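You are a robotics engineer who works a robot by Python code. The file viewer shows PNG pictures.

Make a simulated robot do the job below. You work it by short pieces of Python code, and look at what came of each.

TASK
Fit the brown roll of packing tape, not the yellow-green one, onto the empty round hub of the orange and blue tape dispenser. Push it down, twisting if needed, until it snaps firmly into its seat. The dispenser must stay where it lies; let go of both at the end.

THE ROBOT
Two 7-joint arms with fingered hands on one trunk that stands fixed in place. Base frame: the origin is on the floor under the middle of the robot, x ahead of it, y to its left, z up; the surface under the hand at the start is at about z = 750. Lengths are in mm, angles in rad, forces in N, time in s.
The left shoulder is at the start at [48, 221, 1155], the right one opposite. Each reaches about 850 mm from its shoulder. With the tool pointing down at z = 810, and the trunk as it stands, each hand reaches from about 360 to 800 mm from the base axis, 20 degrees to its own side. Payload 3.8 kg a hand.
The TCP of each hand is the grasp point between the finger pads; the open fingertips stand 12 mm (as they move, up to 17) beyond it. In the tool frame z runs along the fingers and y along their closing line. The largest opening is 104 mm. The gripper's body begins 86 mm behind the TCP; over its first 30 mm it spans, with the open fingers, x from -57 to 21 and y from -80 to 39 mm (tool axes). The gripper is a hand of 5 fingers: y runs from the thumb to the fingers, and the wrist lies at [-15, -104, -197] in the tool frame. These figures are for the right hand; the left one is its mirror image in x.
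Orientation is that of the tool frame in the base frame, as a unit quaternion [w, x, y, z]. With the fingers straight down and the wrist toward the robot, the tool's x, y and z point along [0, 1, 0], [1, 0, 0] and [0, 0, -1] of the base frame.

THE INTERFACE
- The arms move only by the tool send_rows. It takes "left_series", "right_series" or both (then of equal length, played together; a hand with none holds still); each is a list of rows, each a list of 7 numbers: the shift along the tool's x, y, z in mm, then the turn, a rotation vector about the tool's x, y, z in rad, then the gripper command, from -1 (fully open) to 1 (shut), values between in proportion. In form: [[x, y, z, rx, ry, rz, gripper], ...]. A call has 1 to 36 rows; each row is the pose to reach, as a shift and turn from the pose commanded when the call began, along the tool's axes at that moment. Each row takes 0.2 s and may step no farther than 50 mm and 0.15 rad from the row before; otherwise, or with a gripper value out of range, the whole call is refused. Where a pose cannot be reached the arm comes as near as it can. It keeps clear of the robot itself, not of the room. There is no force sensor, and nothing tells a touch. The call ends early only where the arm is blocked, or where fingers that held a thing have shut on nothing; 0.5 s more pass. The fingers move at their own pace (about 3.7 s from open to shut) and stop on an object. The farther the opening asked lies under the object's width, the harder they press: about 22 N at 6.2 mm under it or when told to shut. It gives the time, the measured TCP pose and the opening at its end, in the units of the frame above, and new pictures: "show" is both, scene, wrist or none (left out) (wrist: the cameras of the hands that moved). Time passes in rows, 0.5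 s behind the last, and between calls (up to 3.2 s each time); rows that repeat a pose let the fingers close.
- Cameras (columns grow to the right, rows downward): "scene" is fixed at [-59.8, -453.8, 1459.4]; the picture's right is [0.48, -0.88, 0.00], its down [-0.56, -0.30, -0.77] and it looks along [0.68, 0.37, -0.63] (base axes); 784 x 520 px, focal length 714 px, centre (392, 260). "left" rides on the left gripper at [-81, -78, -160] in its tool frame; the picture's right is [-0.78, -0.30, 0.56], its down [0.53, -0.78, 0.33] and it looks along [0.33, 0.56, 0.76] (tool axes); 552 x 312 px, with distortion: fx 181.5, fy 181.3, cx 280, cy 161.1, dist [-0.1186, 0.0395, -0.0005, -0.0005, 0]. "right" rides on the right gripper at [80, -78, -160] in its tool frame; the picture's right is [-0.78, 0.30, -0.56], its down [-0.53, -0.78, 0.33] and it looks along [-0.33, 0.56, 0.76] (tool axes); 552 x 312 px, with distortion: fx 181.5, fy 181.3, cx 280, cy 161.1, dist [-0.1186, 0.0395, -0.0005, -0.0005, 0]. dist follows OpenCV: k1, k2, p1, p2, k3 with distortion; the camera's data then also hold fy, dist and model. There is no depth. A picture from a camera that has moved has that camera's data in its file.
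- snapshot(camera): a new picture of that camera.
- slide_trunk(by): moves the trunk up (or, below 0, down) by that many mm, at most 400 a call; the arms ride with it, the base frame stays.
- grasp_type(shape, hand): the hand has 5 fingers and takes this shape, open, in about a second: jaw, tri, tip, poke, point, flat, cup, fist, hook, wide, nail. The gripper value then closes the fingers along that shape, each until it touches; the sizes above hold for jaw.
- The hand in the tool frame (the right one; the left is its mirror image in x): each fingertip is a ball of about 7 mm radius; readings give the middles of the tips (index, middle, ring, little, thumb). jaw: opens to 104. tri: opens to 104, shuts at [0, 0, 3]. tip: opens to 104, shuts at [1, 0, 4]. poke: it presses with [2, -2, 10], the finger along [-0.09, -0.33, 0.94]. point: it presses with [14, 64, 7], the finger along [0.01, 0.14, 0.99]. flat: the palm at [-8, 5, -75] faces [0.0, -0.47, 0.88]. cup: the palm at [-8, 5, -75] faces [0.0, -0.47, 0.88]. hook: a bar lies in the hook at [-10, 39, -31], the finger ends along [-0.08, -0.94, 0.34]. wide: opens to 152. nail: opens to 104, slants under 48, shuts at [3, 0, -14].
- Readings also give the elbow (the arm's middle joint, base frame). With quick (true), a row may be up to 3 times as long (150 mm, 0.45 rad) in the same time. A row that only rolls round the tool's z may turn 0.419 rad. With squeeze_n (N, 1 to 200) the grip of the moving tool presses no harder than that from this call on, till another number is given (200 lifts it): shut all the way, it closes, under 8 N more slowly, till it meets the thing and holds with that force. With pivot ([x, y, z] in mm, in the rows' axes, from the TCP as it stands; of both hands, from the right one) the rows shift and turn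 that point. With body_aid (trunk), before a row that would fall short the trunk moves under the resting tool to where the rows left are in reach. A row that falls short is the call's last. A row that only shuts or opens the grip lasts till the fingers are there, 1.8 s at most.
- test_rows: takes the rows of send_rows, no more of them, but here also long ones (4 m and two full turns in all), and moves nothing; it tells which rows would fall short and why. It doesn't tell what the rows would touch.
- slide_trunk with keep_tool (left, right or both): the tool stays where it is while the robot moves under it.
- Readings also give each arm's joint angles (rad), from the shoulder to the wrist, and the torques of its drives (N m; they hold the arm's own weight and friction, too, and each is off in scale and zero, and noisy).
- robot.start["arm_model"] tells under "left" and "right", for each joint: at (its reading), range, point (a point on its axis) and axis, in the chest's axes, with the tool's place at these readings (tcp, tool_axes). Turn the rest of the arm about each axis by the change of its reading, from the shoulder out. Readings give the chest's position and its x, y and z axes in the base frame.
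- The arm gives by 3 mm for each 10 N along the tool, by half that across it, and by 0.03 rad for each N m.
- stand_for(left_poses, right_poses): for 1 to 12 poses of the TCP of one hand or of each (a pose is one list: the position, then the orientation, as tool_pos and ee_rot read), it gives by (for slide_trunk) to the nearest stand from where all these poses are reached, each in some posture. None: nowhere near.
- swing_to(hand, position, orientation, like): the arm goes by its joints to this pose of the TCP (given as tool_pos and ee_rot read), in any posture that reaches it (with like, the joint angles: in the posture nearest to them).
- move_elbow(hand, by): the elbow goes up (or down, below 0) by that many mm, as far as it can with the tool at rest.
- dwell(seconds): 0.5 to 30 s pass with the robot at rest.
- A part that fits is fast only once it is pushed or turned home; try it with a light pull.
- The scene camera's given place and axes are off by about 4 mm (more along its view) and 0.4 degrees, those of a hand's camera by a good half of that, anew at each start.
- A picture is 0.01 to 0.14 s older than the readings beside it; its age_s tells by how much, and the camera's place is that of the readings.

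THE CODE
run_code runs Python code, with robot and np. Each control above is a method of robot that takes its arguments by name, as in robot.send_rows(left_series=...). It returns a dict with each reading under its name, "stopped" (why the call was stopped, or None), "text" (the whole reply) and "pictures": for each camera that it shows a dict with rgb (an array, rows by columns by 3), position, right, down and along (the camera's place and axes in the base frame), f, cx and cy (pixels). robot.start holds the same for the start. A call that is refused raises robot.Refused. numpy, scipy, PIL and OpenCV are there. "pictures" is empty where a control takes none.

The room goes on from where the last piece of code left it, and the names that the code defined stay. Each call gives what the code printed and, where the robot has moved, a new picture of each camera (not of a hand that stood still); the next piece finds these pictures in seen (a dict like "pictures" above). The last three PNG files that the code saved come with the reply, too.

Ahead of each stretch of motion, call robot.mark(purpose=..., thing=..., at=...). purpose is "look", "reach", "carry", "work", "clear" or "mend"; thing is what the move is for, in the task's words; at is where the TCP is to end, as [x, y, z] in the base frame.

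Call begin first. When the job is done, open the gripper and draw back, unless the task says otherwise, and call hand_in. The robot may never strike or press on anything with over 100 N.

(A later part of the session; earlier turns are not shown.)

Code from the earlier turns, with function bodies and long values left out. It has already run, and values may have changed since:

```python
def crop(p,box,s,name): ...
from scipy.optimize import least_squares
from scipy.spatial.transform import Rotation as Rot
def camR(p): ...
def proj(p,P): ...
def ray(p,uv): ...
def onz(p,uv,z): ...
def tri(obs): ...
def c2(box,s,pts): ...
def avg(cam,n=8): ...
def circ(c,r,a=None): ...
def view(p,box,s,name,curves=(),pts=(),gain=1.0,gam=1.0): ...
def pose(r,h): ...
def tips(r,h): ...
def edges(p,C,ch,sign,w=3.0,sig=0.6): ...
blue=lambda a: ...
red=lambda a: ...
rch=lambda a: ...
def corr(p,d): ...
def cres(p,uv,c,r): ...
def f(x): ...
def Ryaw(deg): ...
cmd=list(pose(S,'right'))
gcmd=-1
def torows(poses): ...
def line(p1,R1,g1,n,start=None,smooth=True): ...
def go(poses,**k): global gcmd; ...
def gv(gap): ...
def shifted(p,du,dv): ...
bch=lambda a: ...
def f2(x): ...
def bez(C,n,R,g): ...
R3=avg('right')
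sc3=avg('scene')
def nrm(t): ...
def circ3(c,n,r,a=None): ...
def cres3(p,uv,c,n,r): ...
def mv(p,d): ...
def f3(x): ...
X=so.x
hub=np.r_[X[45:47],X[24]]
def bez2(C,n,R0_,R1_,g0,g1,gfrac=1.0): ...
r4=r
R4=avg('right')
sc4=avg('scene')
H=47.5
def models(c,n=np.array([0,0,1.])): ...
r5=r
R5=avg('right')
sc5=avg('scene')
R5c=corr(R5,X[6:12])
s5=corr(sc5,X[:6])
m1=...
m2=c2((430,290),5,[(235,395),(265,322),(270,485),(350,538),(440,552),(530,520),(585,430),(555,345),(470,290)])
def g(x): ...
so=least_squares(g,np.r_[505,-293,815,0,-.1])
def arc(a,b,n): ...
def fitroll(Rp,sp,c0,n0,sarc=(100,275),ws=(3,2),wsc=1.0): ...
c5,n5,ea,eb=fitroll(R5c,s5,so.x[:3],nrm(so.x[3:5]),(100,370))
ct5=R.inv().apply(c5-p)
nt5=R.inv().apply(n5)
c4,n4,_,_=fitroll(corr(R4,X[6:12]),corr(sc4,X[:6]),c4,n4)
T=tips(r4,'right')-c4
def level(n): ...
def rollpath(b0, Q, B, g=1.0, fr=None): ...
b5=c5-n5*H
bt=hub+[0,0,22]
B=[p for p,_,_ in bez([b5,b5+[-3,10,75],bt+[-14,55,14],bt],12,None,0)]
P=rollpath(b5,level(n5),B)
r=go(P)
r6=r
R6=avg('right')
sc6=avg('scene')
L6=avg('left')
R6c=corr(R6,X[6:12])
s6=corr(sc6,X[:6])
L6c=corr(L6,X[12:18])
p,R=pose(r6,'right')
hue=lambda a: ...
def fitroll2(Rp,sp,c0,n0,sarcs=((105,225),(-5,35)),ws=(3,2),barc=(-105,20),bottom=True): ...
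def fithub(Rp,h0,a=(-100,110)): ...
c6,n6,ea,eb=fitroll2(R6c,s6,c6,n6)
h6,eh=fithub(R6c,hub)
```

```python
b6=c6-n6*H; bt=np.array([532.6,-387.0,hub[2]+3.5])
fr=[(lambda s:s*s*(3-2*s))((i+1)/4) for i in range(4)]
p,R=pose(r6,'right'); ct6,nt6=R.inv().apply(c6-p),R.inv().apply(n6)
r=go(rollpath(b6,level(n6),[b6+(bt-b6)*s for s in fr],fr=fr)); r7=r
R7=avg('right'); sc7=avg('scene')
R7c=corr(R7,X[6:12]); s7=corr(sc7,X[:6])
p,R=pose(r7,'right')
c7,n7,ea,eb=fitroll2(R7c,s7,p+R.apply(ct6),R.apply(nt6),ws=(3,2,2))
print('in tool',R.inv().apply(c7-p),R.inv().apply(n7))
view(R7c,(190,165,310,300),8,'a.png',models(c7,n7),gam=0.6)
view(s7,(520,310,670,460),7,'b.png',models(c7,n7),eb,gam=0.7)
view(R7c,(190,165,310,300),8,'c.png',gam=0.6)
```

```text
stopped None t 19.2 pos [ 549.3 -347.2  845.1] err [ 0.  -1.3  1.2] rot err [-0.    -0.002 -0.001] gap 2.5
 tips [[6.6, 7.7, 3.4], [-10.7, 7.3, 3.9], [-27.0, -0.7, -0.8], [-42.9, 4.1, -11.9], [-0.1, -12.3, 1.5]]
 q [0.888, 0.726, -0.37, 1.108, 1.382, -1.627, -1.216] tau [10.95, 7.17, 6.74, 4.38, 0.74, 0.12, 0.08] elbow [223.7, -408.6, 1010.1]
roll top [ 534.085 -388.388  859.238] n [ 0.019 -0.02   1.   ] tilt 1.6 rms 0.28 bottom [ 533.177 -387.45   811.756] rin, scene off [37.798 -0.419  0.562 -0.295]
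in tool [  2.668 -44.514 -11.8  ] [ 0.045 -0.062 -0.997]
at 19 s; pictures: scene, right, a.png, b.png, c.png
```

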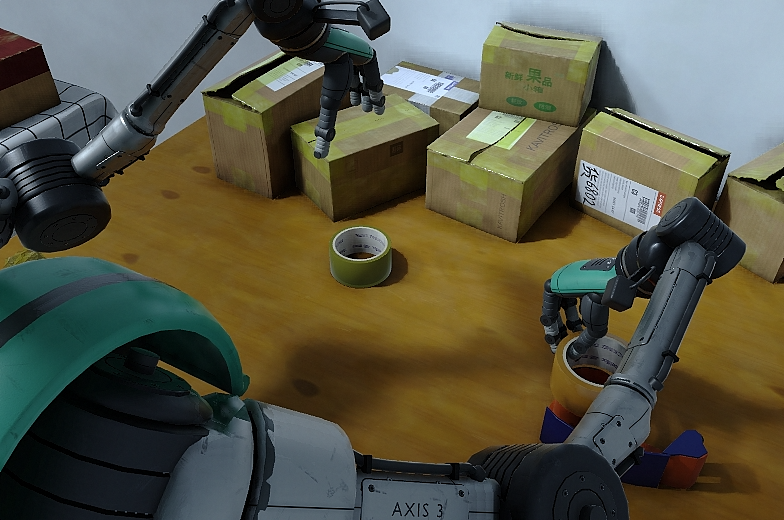

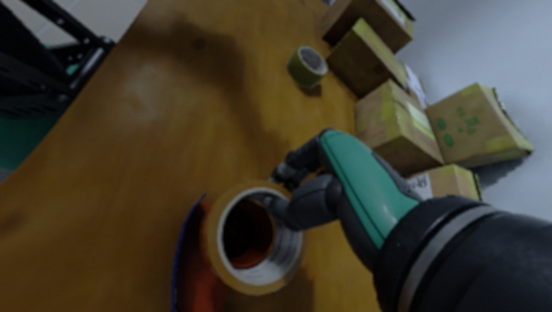

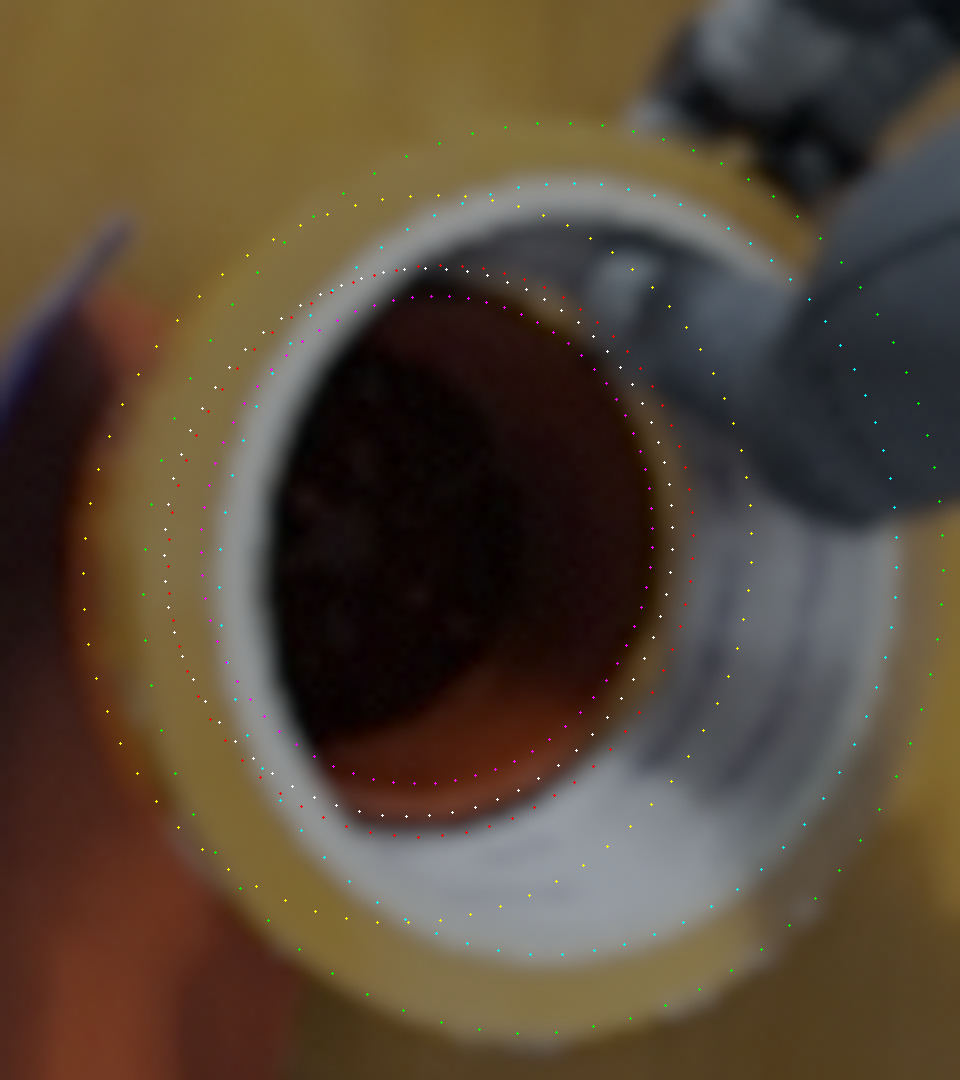

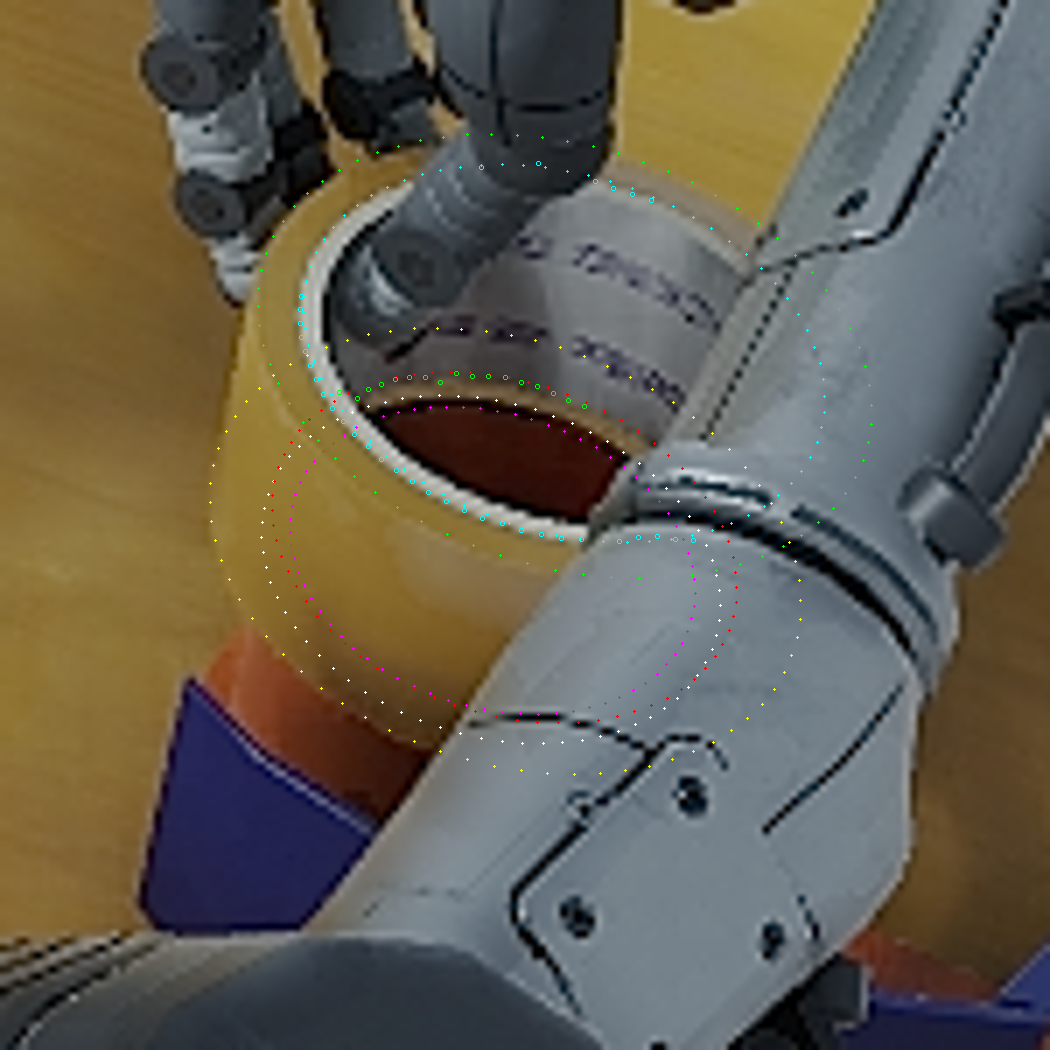

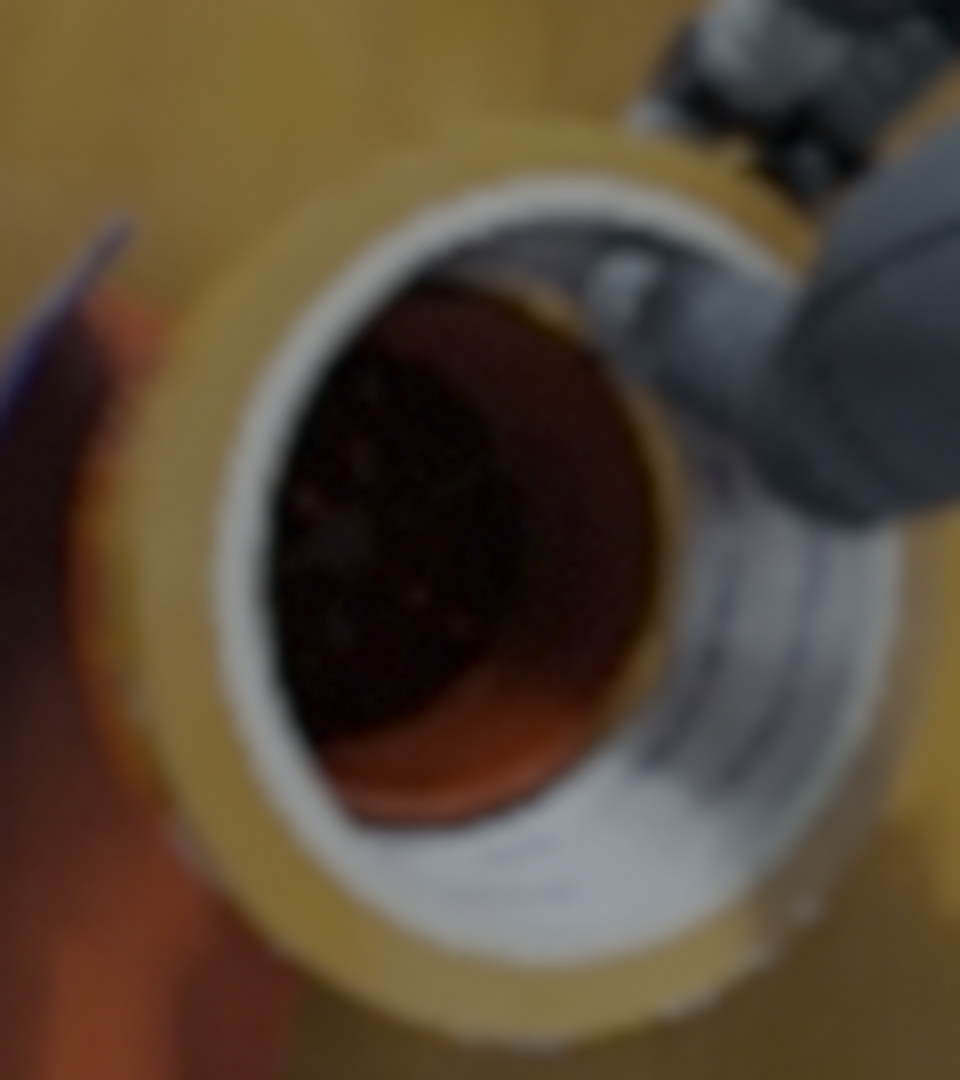

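```python
b7=c7-n7*H
p,R=pose(r7,'right'); ct7,nt7=R.inv().apply(c7-p),R.inv().apply(n7)
lv=level(n7).as_rotvec()*0.6
P=[]
for dz,tw,s in zip([1.5,4,6.5,9,12,15,17],[0,0,1,2,3,4,4.5],[.6,1,1,1,1,1,1]):
    q=Rot.from_rotvec([0,0,np.radians(tw)])*Rot.from_rotvec(lv*s)
    P.append((b7+[-0.3*s,0.4*s,-dz]+q.apply(cmd[0]-b7),q*cmd[1],1.0))
robot.mark(purpose='work',thing='brown roll of packing tape onto the hub',at=[float(v) for v in P[-1][0]])
r=go(P); r8=r
R8=avg('right'); sc8=avg('scene')
R8c=corr(R8,X[6:12]); s8=corr(sc8,X[:6])
p,R=pose(r8,'right')
c8,n8,ea,eb=fitroll2(R8c,s8,p+R.apply(ct7),R.apply(nt7),ws=(4,3,2),bottom=False)
print('in tool',R.inv().apply(c8-p),R.inv().apply(n8))
view(R8c,(180,155,330,312),7,'a.png',models(c8,n8),ea,gam=0.6)
view(s8,(520,320,720,500),6,'b.png',models(c8,n8),eb,gam=0.7)
```

```text
stopped None t 20.9 pos [ 546.5 -343.3  827.3] err [1.3 0.7 0.7] rot err [-0.002 -0.003 -0.   ] gap 2.5
 tips [[6.6, 7.7, 3.4], [-10.7, 7.3, 3.9], [-26.6, -1.6, -1.1], [-42.9, 4.1, -11.9], [1.4, -11.5, 1.5]]
 q [0.876, 0.712, -0.391, 1.093, 1.375, -1.623, -1.307] tau [10.62, 7.53, 6.68, 4.13, 0.74, 0.14, -0.08] elbow [220.4, -404.4, 1004.8]
roll top [ 533.607 -385.132  842.156] n [0.007 0.004 1.   ] tilt 0.5 rms 0.44 bottom [ 533.266 -385.345  794.658] rin, scene off [37.835 -0.751  0.14  -0.493]
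in tool [  3.529 -44.476 -12.097] [ 0.048 -0.053 -0.997]
at 21 s; pictures: scene, right, a.png, b.png
```

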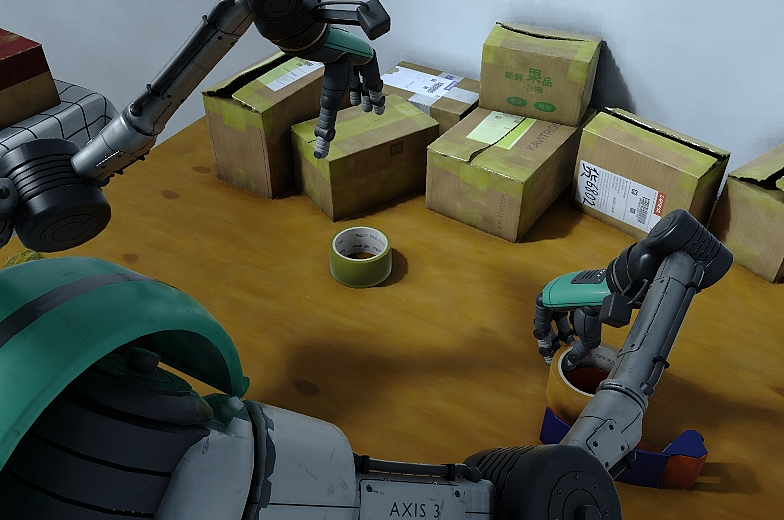

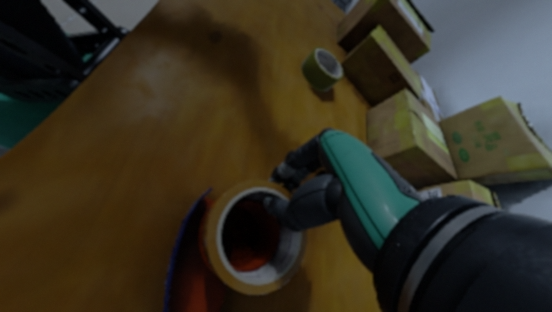

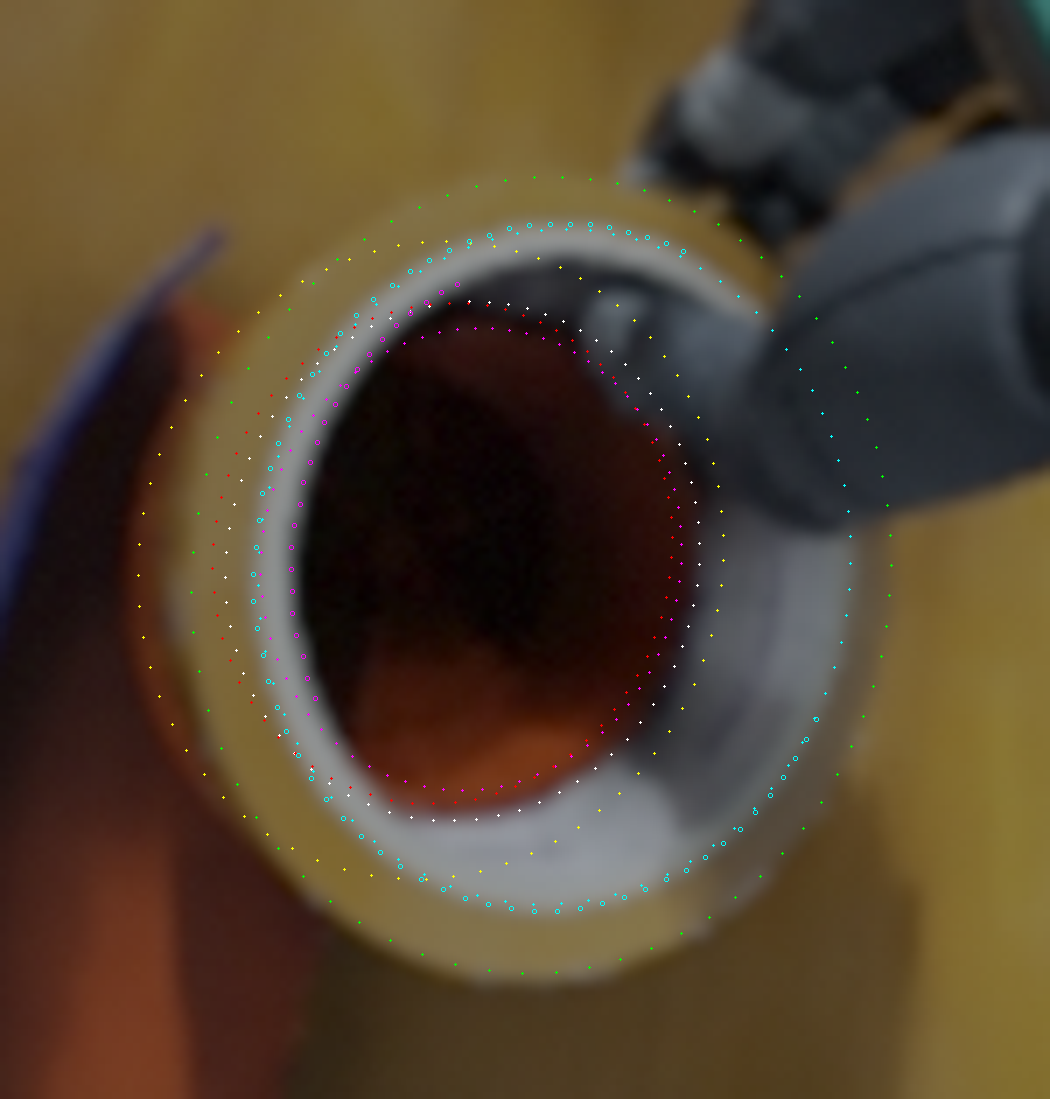

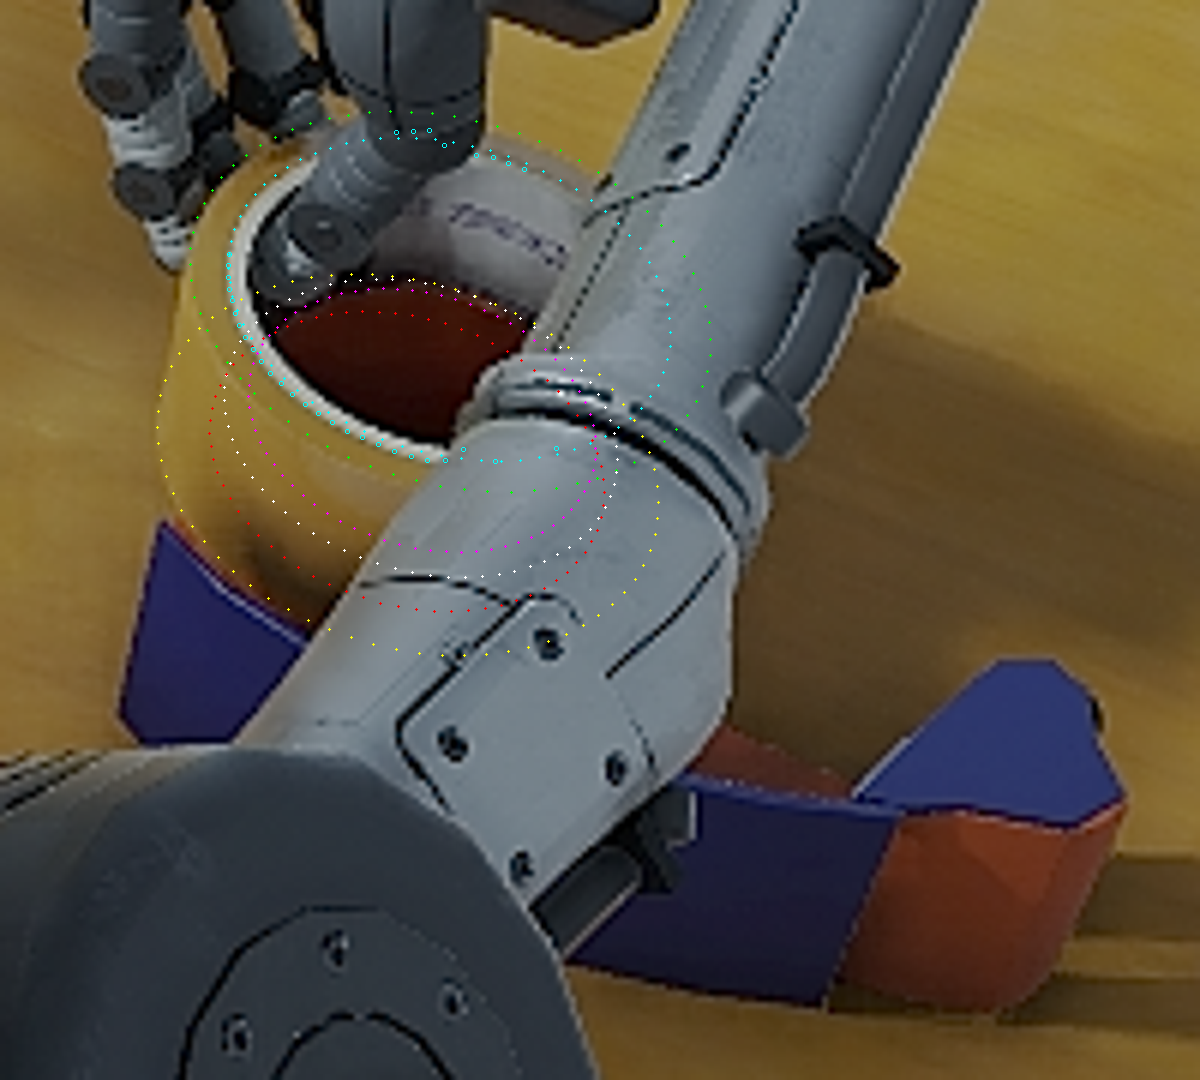

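```python
P=line(cmd[0]+[0,0,-6.5],cmd[1],1.0,3); P.append((P[-1][0],P[-1][1],gv(34)))
r=go(P); r9=r
R9=avg('right'); sc9=avg('scene')
R9c=corr(R9,X[6:12]); s9=corr(sc9,X[:6])
cs=[circ([*hub[:2],z],X[21]) for z in (835,820,803)]
view(R9c,(180,155,330,312),7,'a.png',cs,gam=0.6)
view(s9,(520,320,720,500),6,'b.png',cs,gam=0.7)
```

```text
stopped None t 22.9 pos [ 545.6 -343.3  820.4] err [0.4 0.7 0.3] rot err [-0.006 -0.004 -0.   ] gap 33.0
 tips [[5.4, 23.8, 4.1], [-11.2, 24.0, 4.2], [-27.0, 25.8, 0.8], [-41.8, 26.0, -12.5], [-0.3, -26.2, 2.9]]
 q [0.871, 0.71, -0.393, 1.082, 1.37, -1.614, -1.318] tau [10.54, 6.64, 6.47, 3.72, 0.77, 0.03, 0.03] elbow [220.9, -402.6, 1005.6]
at 23 s; pictures: scene, right, a.png, b.png
```

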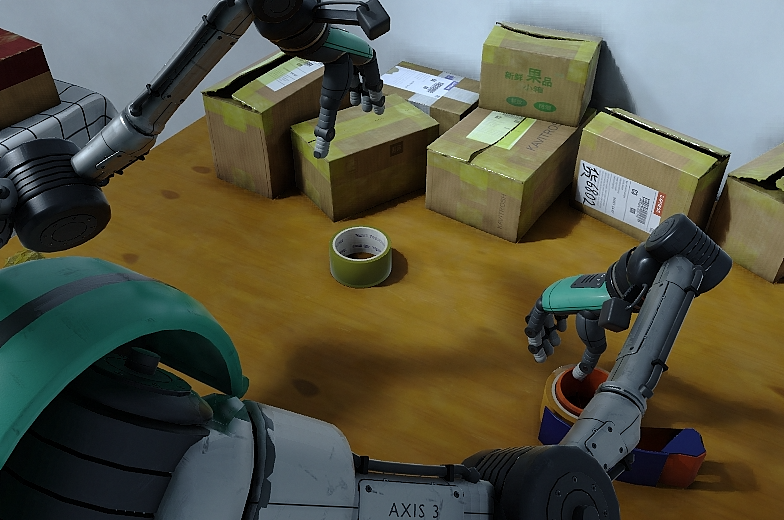

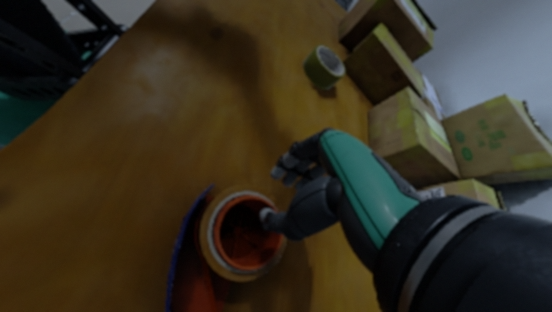

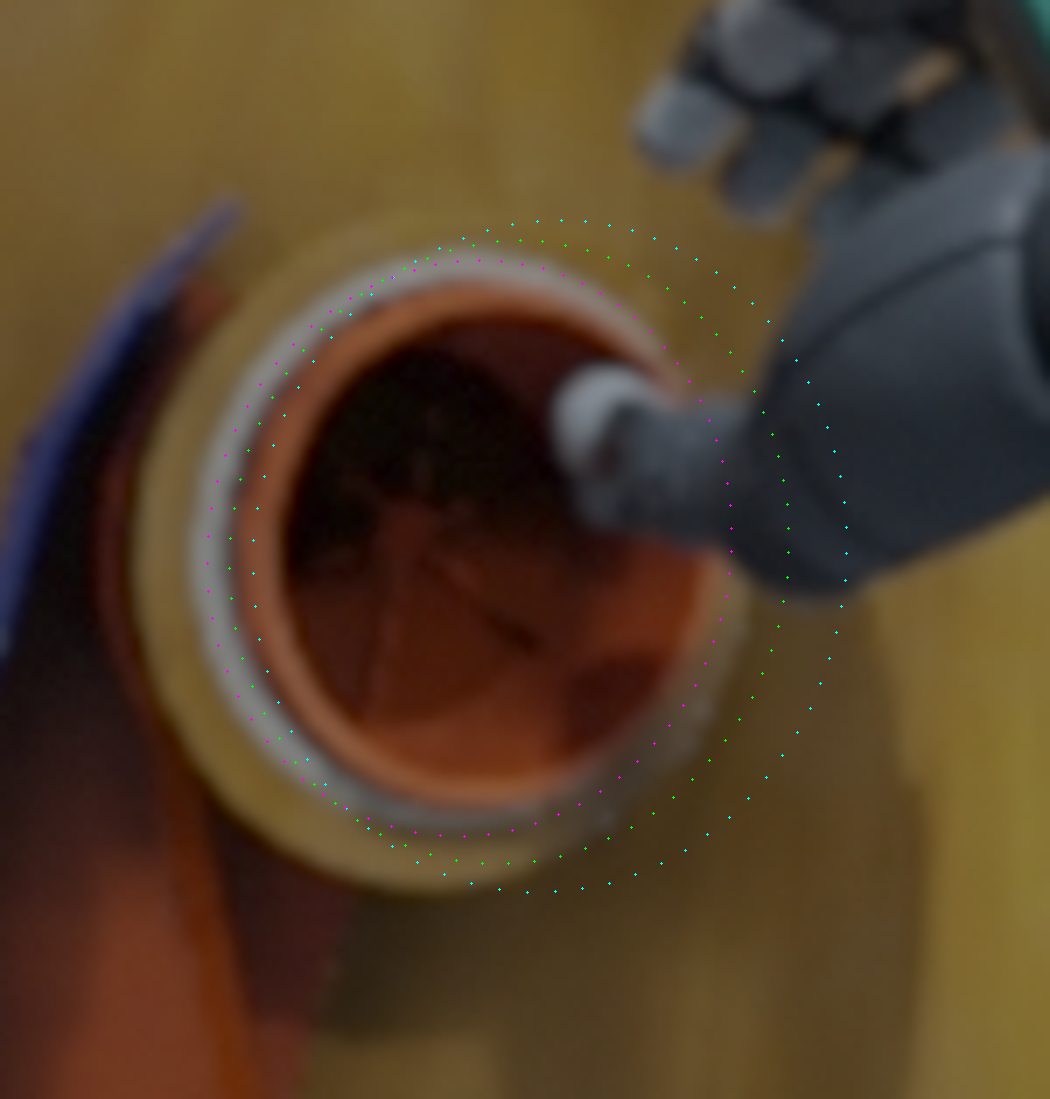

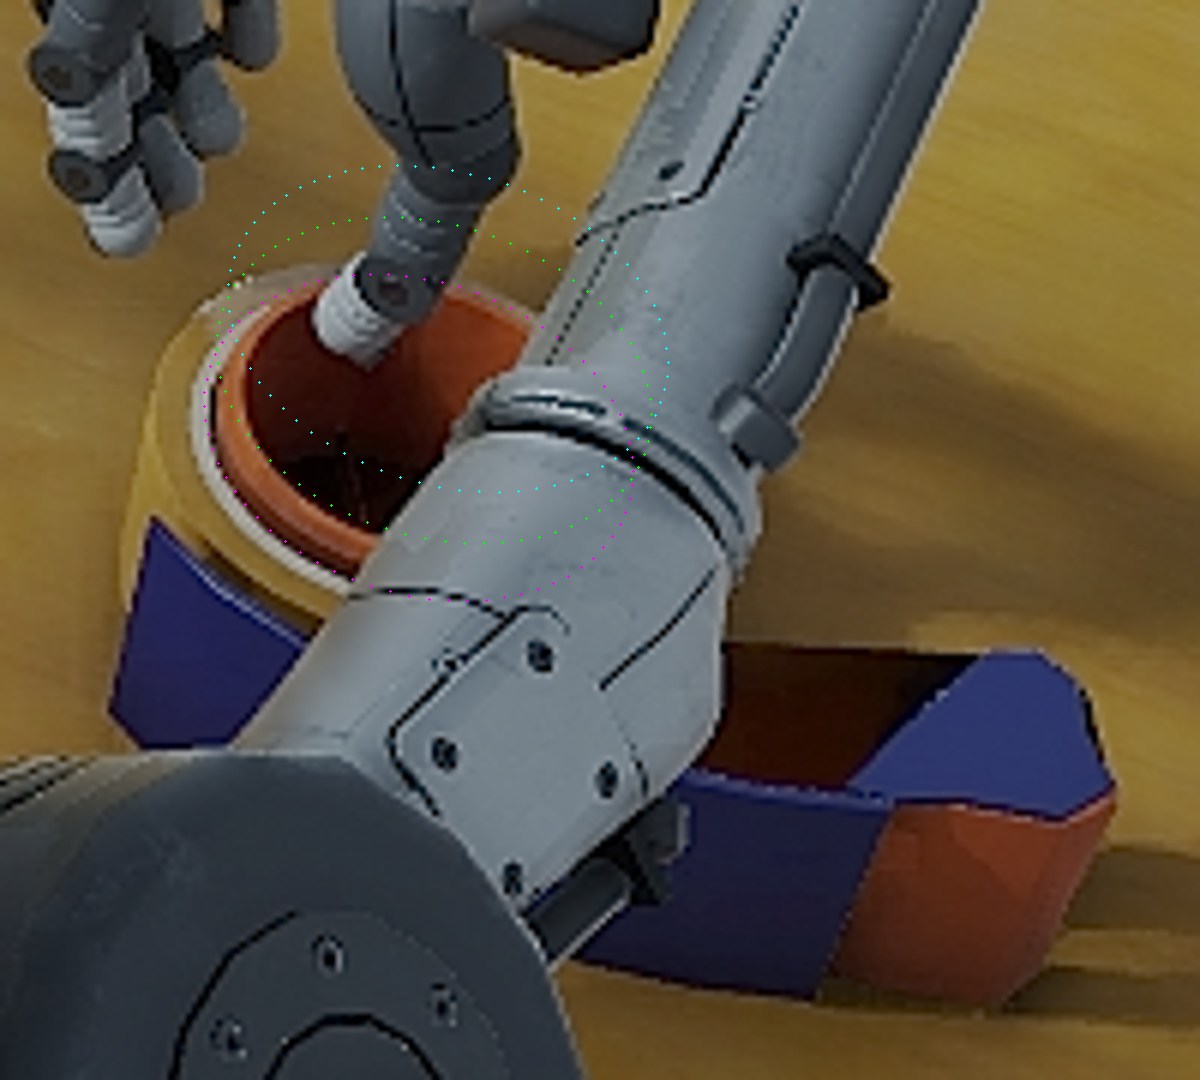

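```python
def seat(Rp,sp,c0,h0,ra=(80,280),sa=(105,185),ha=(85,215)):
    c,h=np.array(c0,float),np.array(h0,float)
    for w in (3,2):
        e1=edges(Rp,circ(c,X[21],arc(*ra,50)),bch,-1,w); e2=edges(sp,circ(c,X[21],arc(*sa,24)),blue,-1,w)
        e3=edges(Rp,circ(h,X[25],arc(*ha,34)),lambda a:a[...,0],1,w); e4=edges(sp,circ(h,X[25],arc(*sa,24)),lambda a:a[...,0],1,w)
        def g(x): return np.r_[cres(Rp,e1,x[:3],X[21])+X[47],cres(sp,e2,x[:3]+x[6:9],X[21]),cres(Rp,e3,x[3:6],X[25])+X[48],cres(sp,e4,x[3:6]+x[6:9],X[25]),x[6:9]/0.7,(x[:2]-x[3:5])/0.3]
        so=least_squares(g,np.r_[c,h,0,0,0],loss='soft_l1',f_scale=0.5); c,h=so.x[:3],so.x[3:6]
    print('roll top',c,'hub top',h,'hub proud by',(h-c)[2].round(2),'off',so.x[6:],'rms',np.sqrt(np.mean(so.fun**2)).round(2))
    return c,h,[e1,e3],[e2,e4]
c9,h9,ea,eb=seat(R9c,s9,[533,-384,801],[533,-384,807.6])
st=onz(s9,c2((520,320),6,[(725,648),(975,655)]),c9[2])-c9; print('strip',st)
d=st[1]-st[0]; d/=np.linalg.norm(d); fp=st[0]-d*(st[0]@d); print('tangent pt',fp,np.linalg.norm(fp),np.degrees(np.arctan2(fp[1],fp[0]))%360)
view(R9c,(150,155,330,312),6,'a.png',[circ(c9,X[21]),circ(h9,X[25]),c9+fp+np.outer(np.linspace(0,100,40),d)],ea,gam=0.6)
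L9=avg('left'); view(corr(L9,X[12:18]),(432,70,552,200),8,'c.png',[circ(c9-[0,0,H],X[26]),circ(c9,X[26])],gam=0.6)
for th in (88,95,100):
    Rt=Ryaw(th); o=Rt.apply([6,0,0])
    print(th,robot.test_rows(right_series=torows([(c9+o+[0,0,30],Rt,0),(c9+o+[0,0,-20],Rt,0)]))['text'])
```

```text
roll top [ 531.826 -385.508  800.835] hub top [ 532.226 -386.199  810.174] hub proud by 9.34 off [-0.867  1.002 -0.325] rms 0.36
strip [[ -20.04   -66.805    0.   ]
 [   1.019 -108.291    0.   ]]
tangent pt [-42.898 -21.775   0.   ] 48.10809990431447 206.91290120622432
88 every row is in reach
right fingertips at the last pose, as now bent (base frame): [[521.0, -361.0, 778.0], [538.0, -361.0, 778.0], [554.0, -361.0, 782.0], [570.0, -361.0, 794.0], [525.0, -411.0, 779.0]]
95 every row is in reach
right fingertips at the last pose, as now bent (base frame): [[518.0, -362.0, 778.0], [535.0, -361.0, 778.0], [551.0, -358.0, 782.0], [567.0, -356.0, 794.0], [528.0, -412.0, 779.0]]
100 every row is in reach
right fingertips at the last pose, as now bent (base frame): [[516.0, -364.0, 778.0], [533.0, -361.0, 778.0], [549.0, -357.0, 782.0], [564.0, -353.0, 794.0], [531.0, -412.0, 779.0]]
at 23 s; pictures: scene, a.png, c.png
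```

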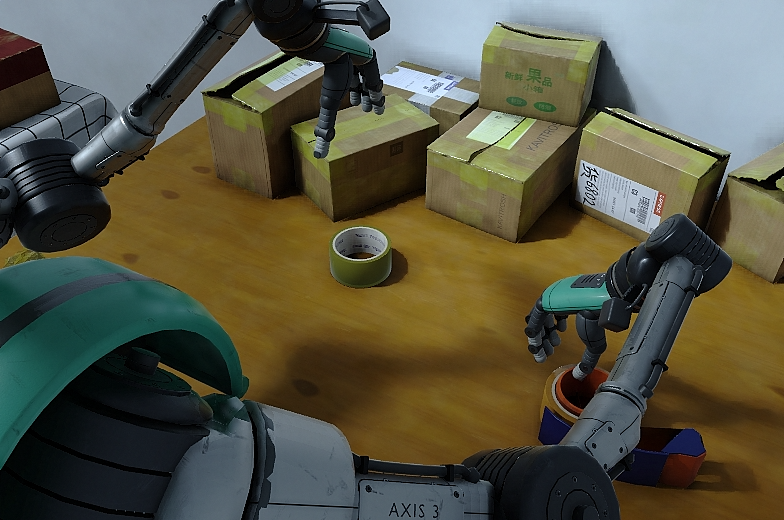

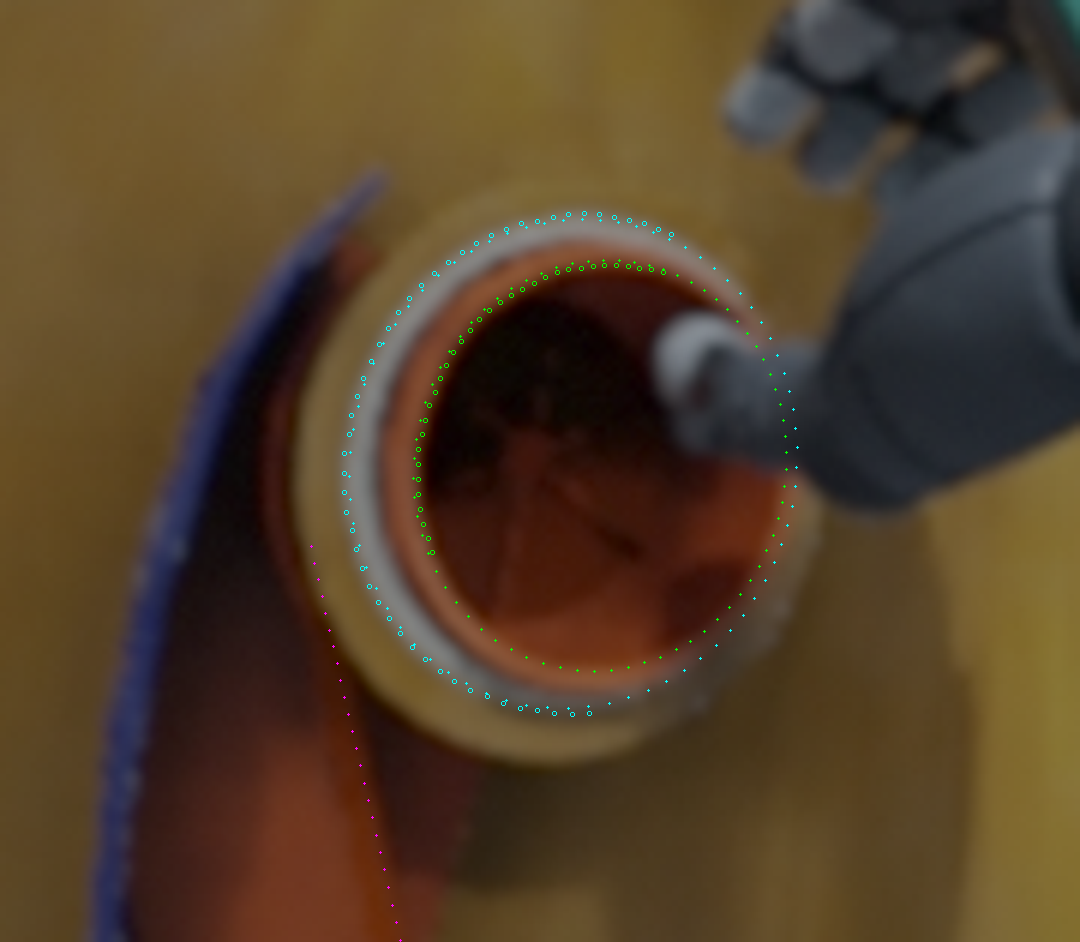

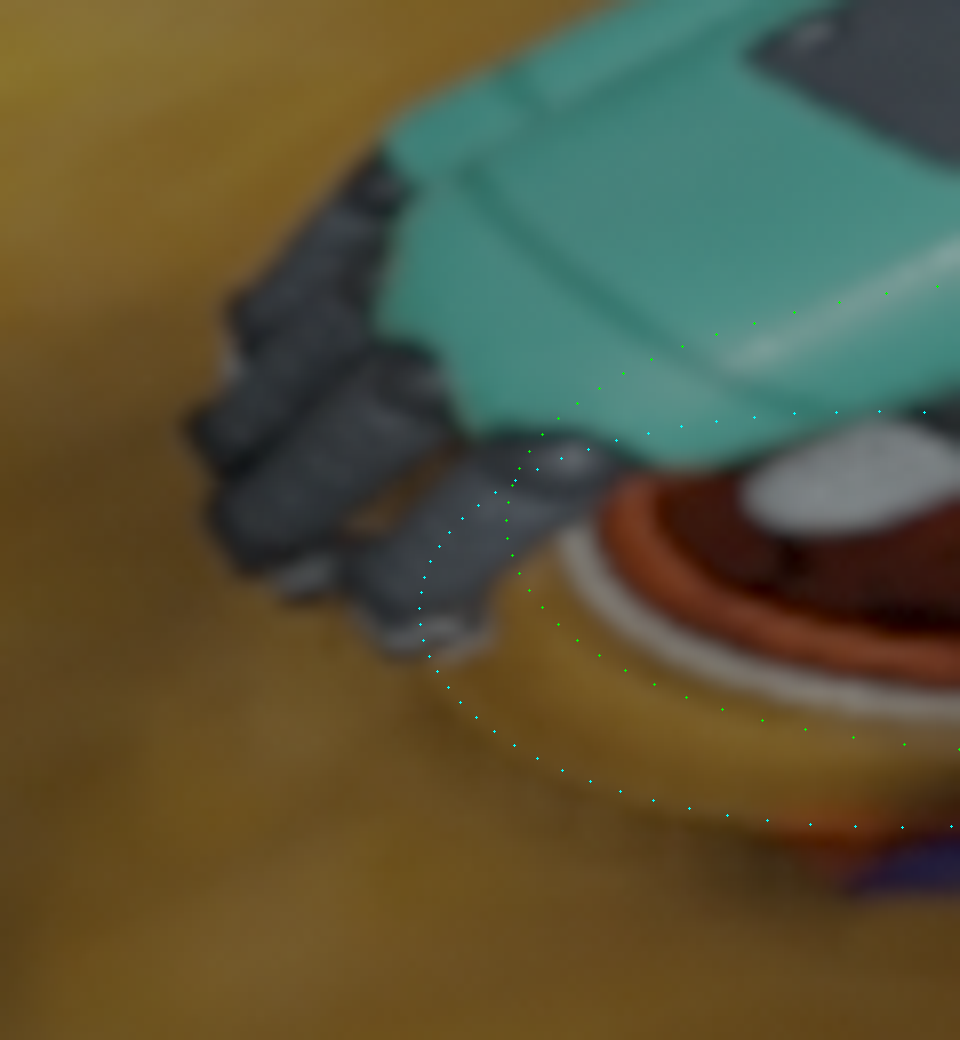

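```python
Rt=Ryaw(90); cc=np.array([532.0,-385.6,801.0])
pg=cc+Rt.apply([6,0,0])+[0,0,-13]-[0.5,0.3,0.5]
robot.mark(purpose='reach',thing='brown roll of packing tape on the hub',at=[float(v) for v in pg])
pa=cmd[0].copy(); ph=pg+[0,0,38]
P=bez2([pa,pa+[0,0,28],ph+[0,0,24],ph],12,cmd[1],Rt,gv(34),gv(116),0.9)
r=go(P)
if r['right_finger_gap']>110 and not r['stopped']:
    r=go(line(pg,Rt,gv(116),4)+[(pg,Rt,gv(78))])
r10=r
def look(c0,h0,**k):
    Rp=corr(avg('right'),X[6:12]); sp=corr(avg('scene'),X[:6])
    try:
        c,h,ea,eb=seat(Rp,sp,c0,h0,**k)
    except Exception as ex:
        print(ex); c,h,ea,eb=c0,h0,[],[]
    view(Rp,(180,120,360,290),6,'a.png',[circ(c9,X[21]),circ(h9,X[25])],ea,gam=0.6)
    view(sp,(520,320,720,500),6,'b.png',[circ(c9,X[21]),circ(h9,X[25])],eb,gam=0.7)
    return Rp,sp,c,h
V10=look(c9,h9,ra=(100,245),ha=(100,215))
```

```text
stopped None t 25.7 pos [ 526.6 -386.4  827.2] err [ 1.1 -0.5  1.7] rot err [-0.006  0.    -0.002] gap 113.7
 tips [[5.3, 62.2, 1.0], [-12.7, 65.0, 0.1], [-28.0, 64.9, -3.0], [-43.4, 63.4, -23.1], [0.3, -65.3, -2.1]]
 q [0.902, 0.756, -0.374, 0.97, 1.438, -1.744, -1.649] tau [10.74, 7.37, 5.85, 3.86, 0.77, -0.12, 0.07] elbow [220.4, -409.6, 1013.3]
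stopped None t 27.9 pos [ 525.2 -387.   790.7] err [-0.3 -1.1  3.2] rot err [-0.008  0.    -0.002] gap 100.0
 tips [[5.9, 59.6, 2.9], [-11.0, 52.8, 3.5], [-27.5, 52.2, 0.2], [-42.7, 52.1, -16.1], [0.0, -62.2, 0.9]]
 q [0.887, 0.721, -0.389, 0.892, 1.41, -1.688, -1.723] tau [9.52, 7.09, 4.75, 3.18, 0.68, -0.01, -0.07] elbow [223.6, -406.3, 1010.4]
roll top [ 532.547 -386.89   803.018] hub top [ 532.481 -386.937  808.949] hub proud by 5.93 off [-0.388 -0.442 -0.371] rms 0.26
at 28 s; pictures: scene, right, a.png, b.png
```

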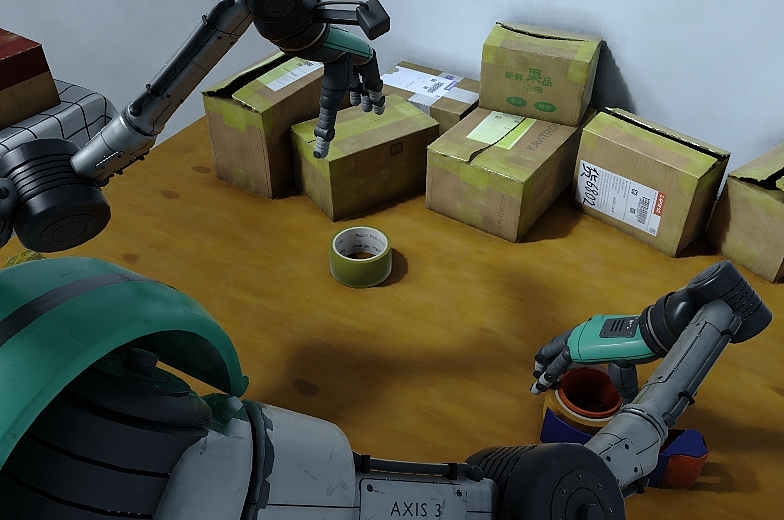

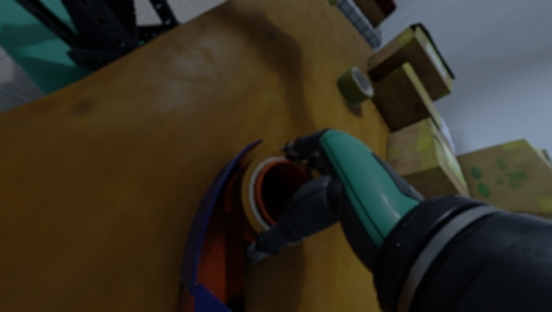

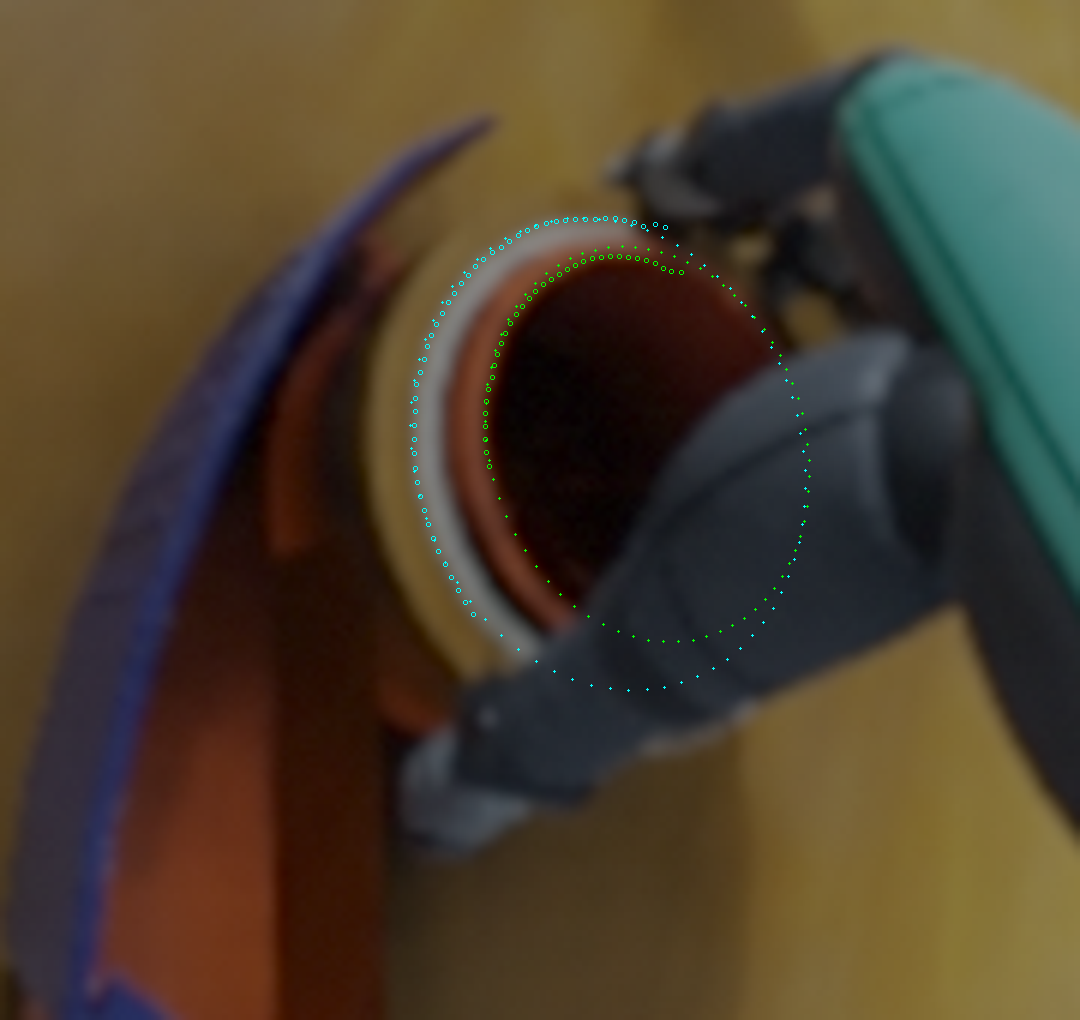

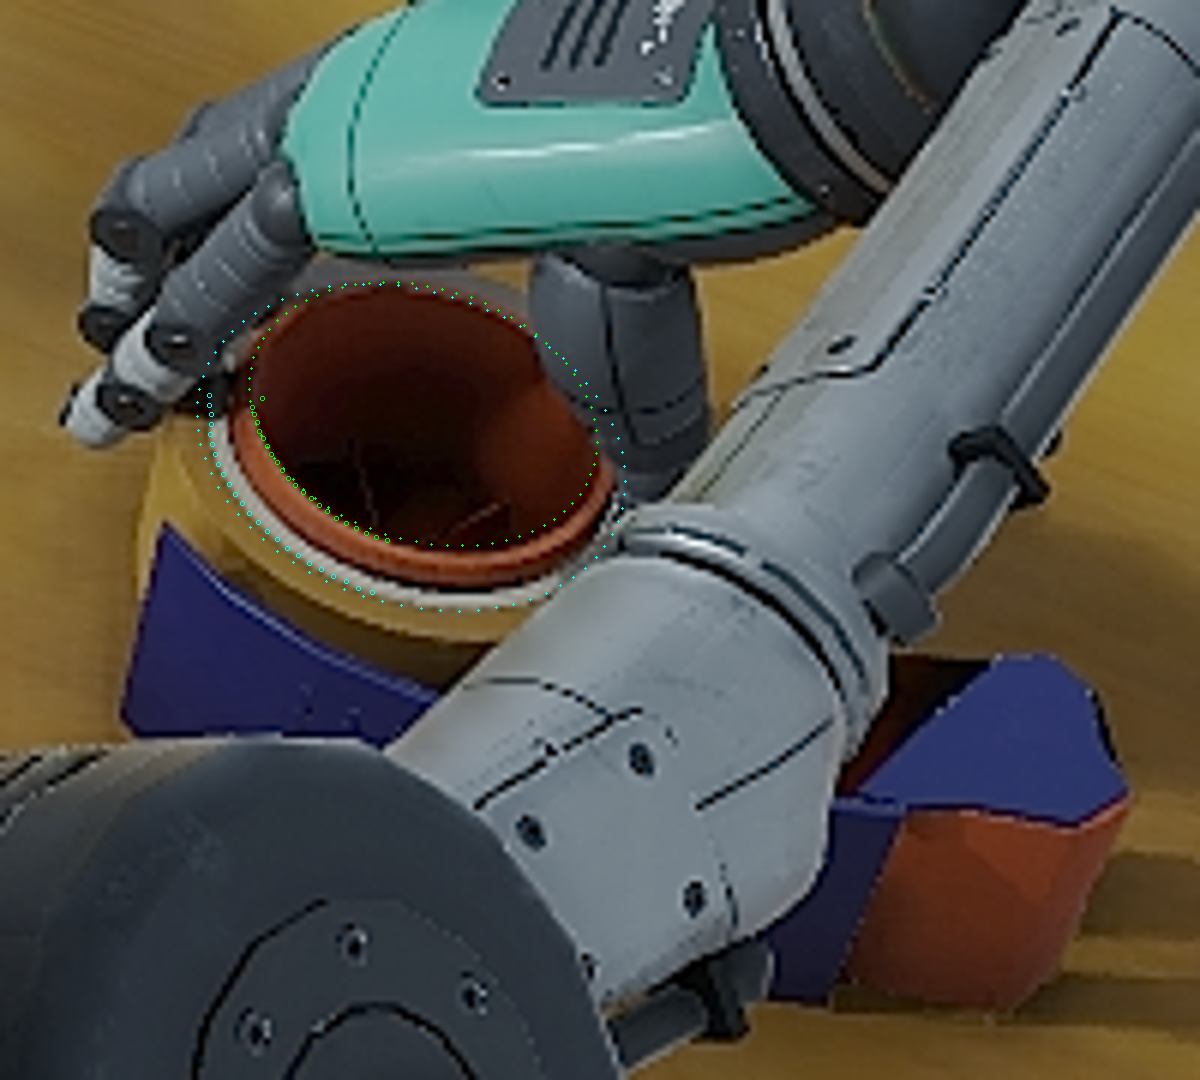

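```python
robot.mark(purpose='work',thing='brown roll of packing tape, pushed down into its seat',at=[float(v) for v in pg-[0,0,7]])
P=line(pg-[0,0,7],Rt,gcmd,5); P+=[P[-1]]
r=go(P); r11=r
V11=look(V10[2],V10[3],ra=(115,245),ha=(100,215),sa=(120,235))
print('before, same arcs'); _=seat(V10[0],V10[1],V10[2],V10[3],ra=(115,245),ha=(100,215),sa=(120,235))
```

```text
stopped None t 29.1 pos [ 526.  -384.3  789.9] err [0.5 1.6 9.4] rot err [-0.006 -0.006 -0.004] gap 99.7
 tips [[6.0, 58.2, 2.9], [-11.0, 52.8, 3.5], [-27.5, 52.2, 0.2], [-42.7, 52.1, -16.1], [-0.2, -62.8, -0.1]]
 q [0.885, 0.716, -0.389, 0.883, 1.41, -1.682, -1.73] tau [5.58, 5.29, 1.2, 1.09, -0.53, 0.46, -0.2] elbow [223.6, -405.7, 1006.7]
roll top [ 531.863 -387.128  803.438] hub top [ 531.767 -387.163  809.512] hub proud by 6.07 off [-0.272 -0.231 -0.219] rms 0.2
before, same arcs
roll top [ 532.644 -386.761  802.689] hub top [ 532.568 -386.81   808.688] hub proud by 6.0 off [-0.301 -0.404 -0.27 ] rms 0.18
at 29 s; pictures: scene, a.png, b.png
```

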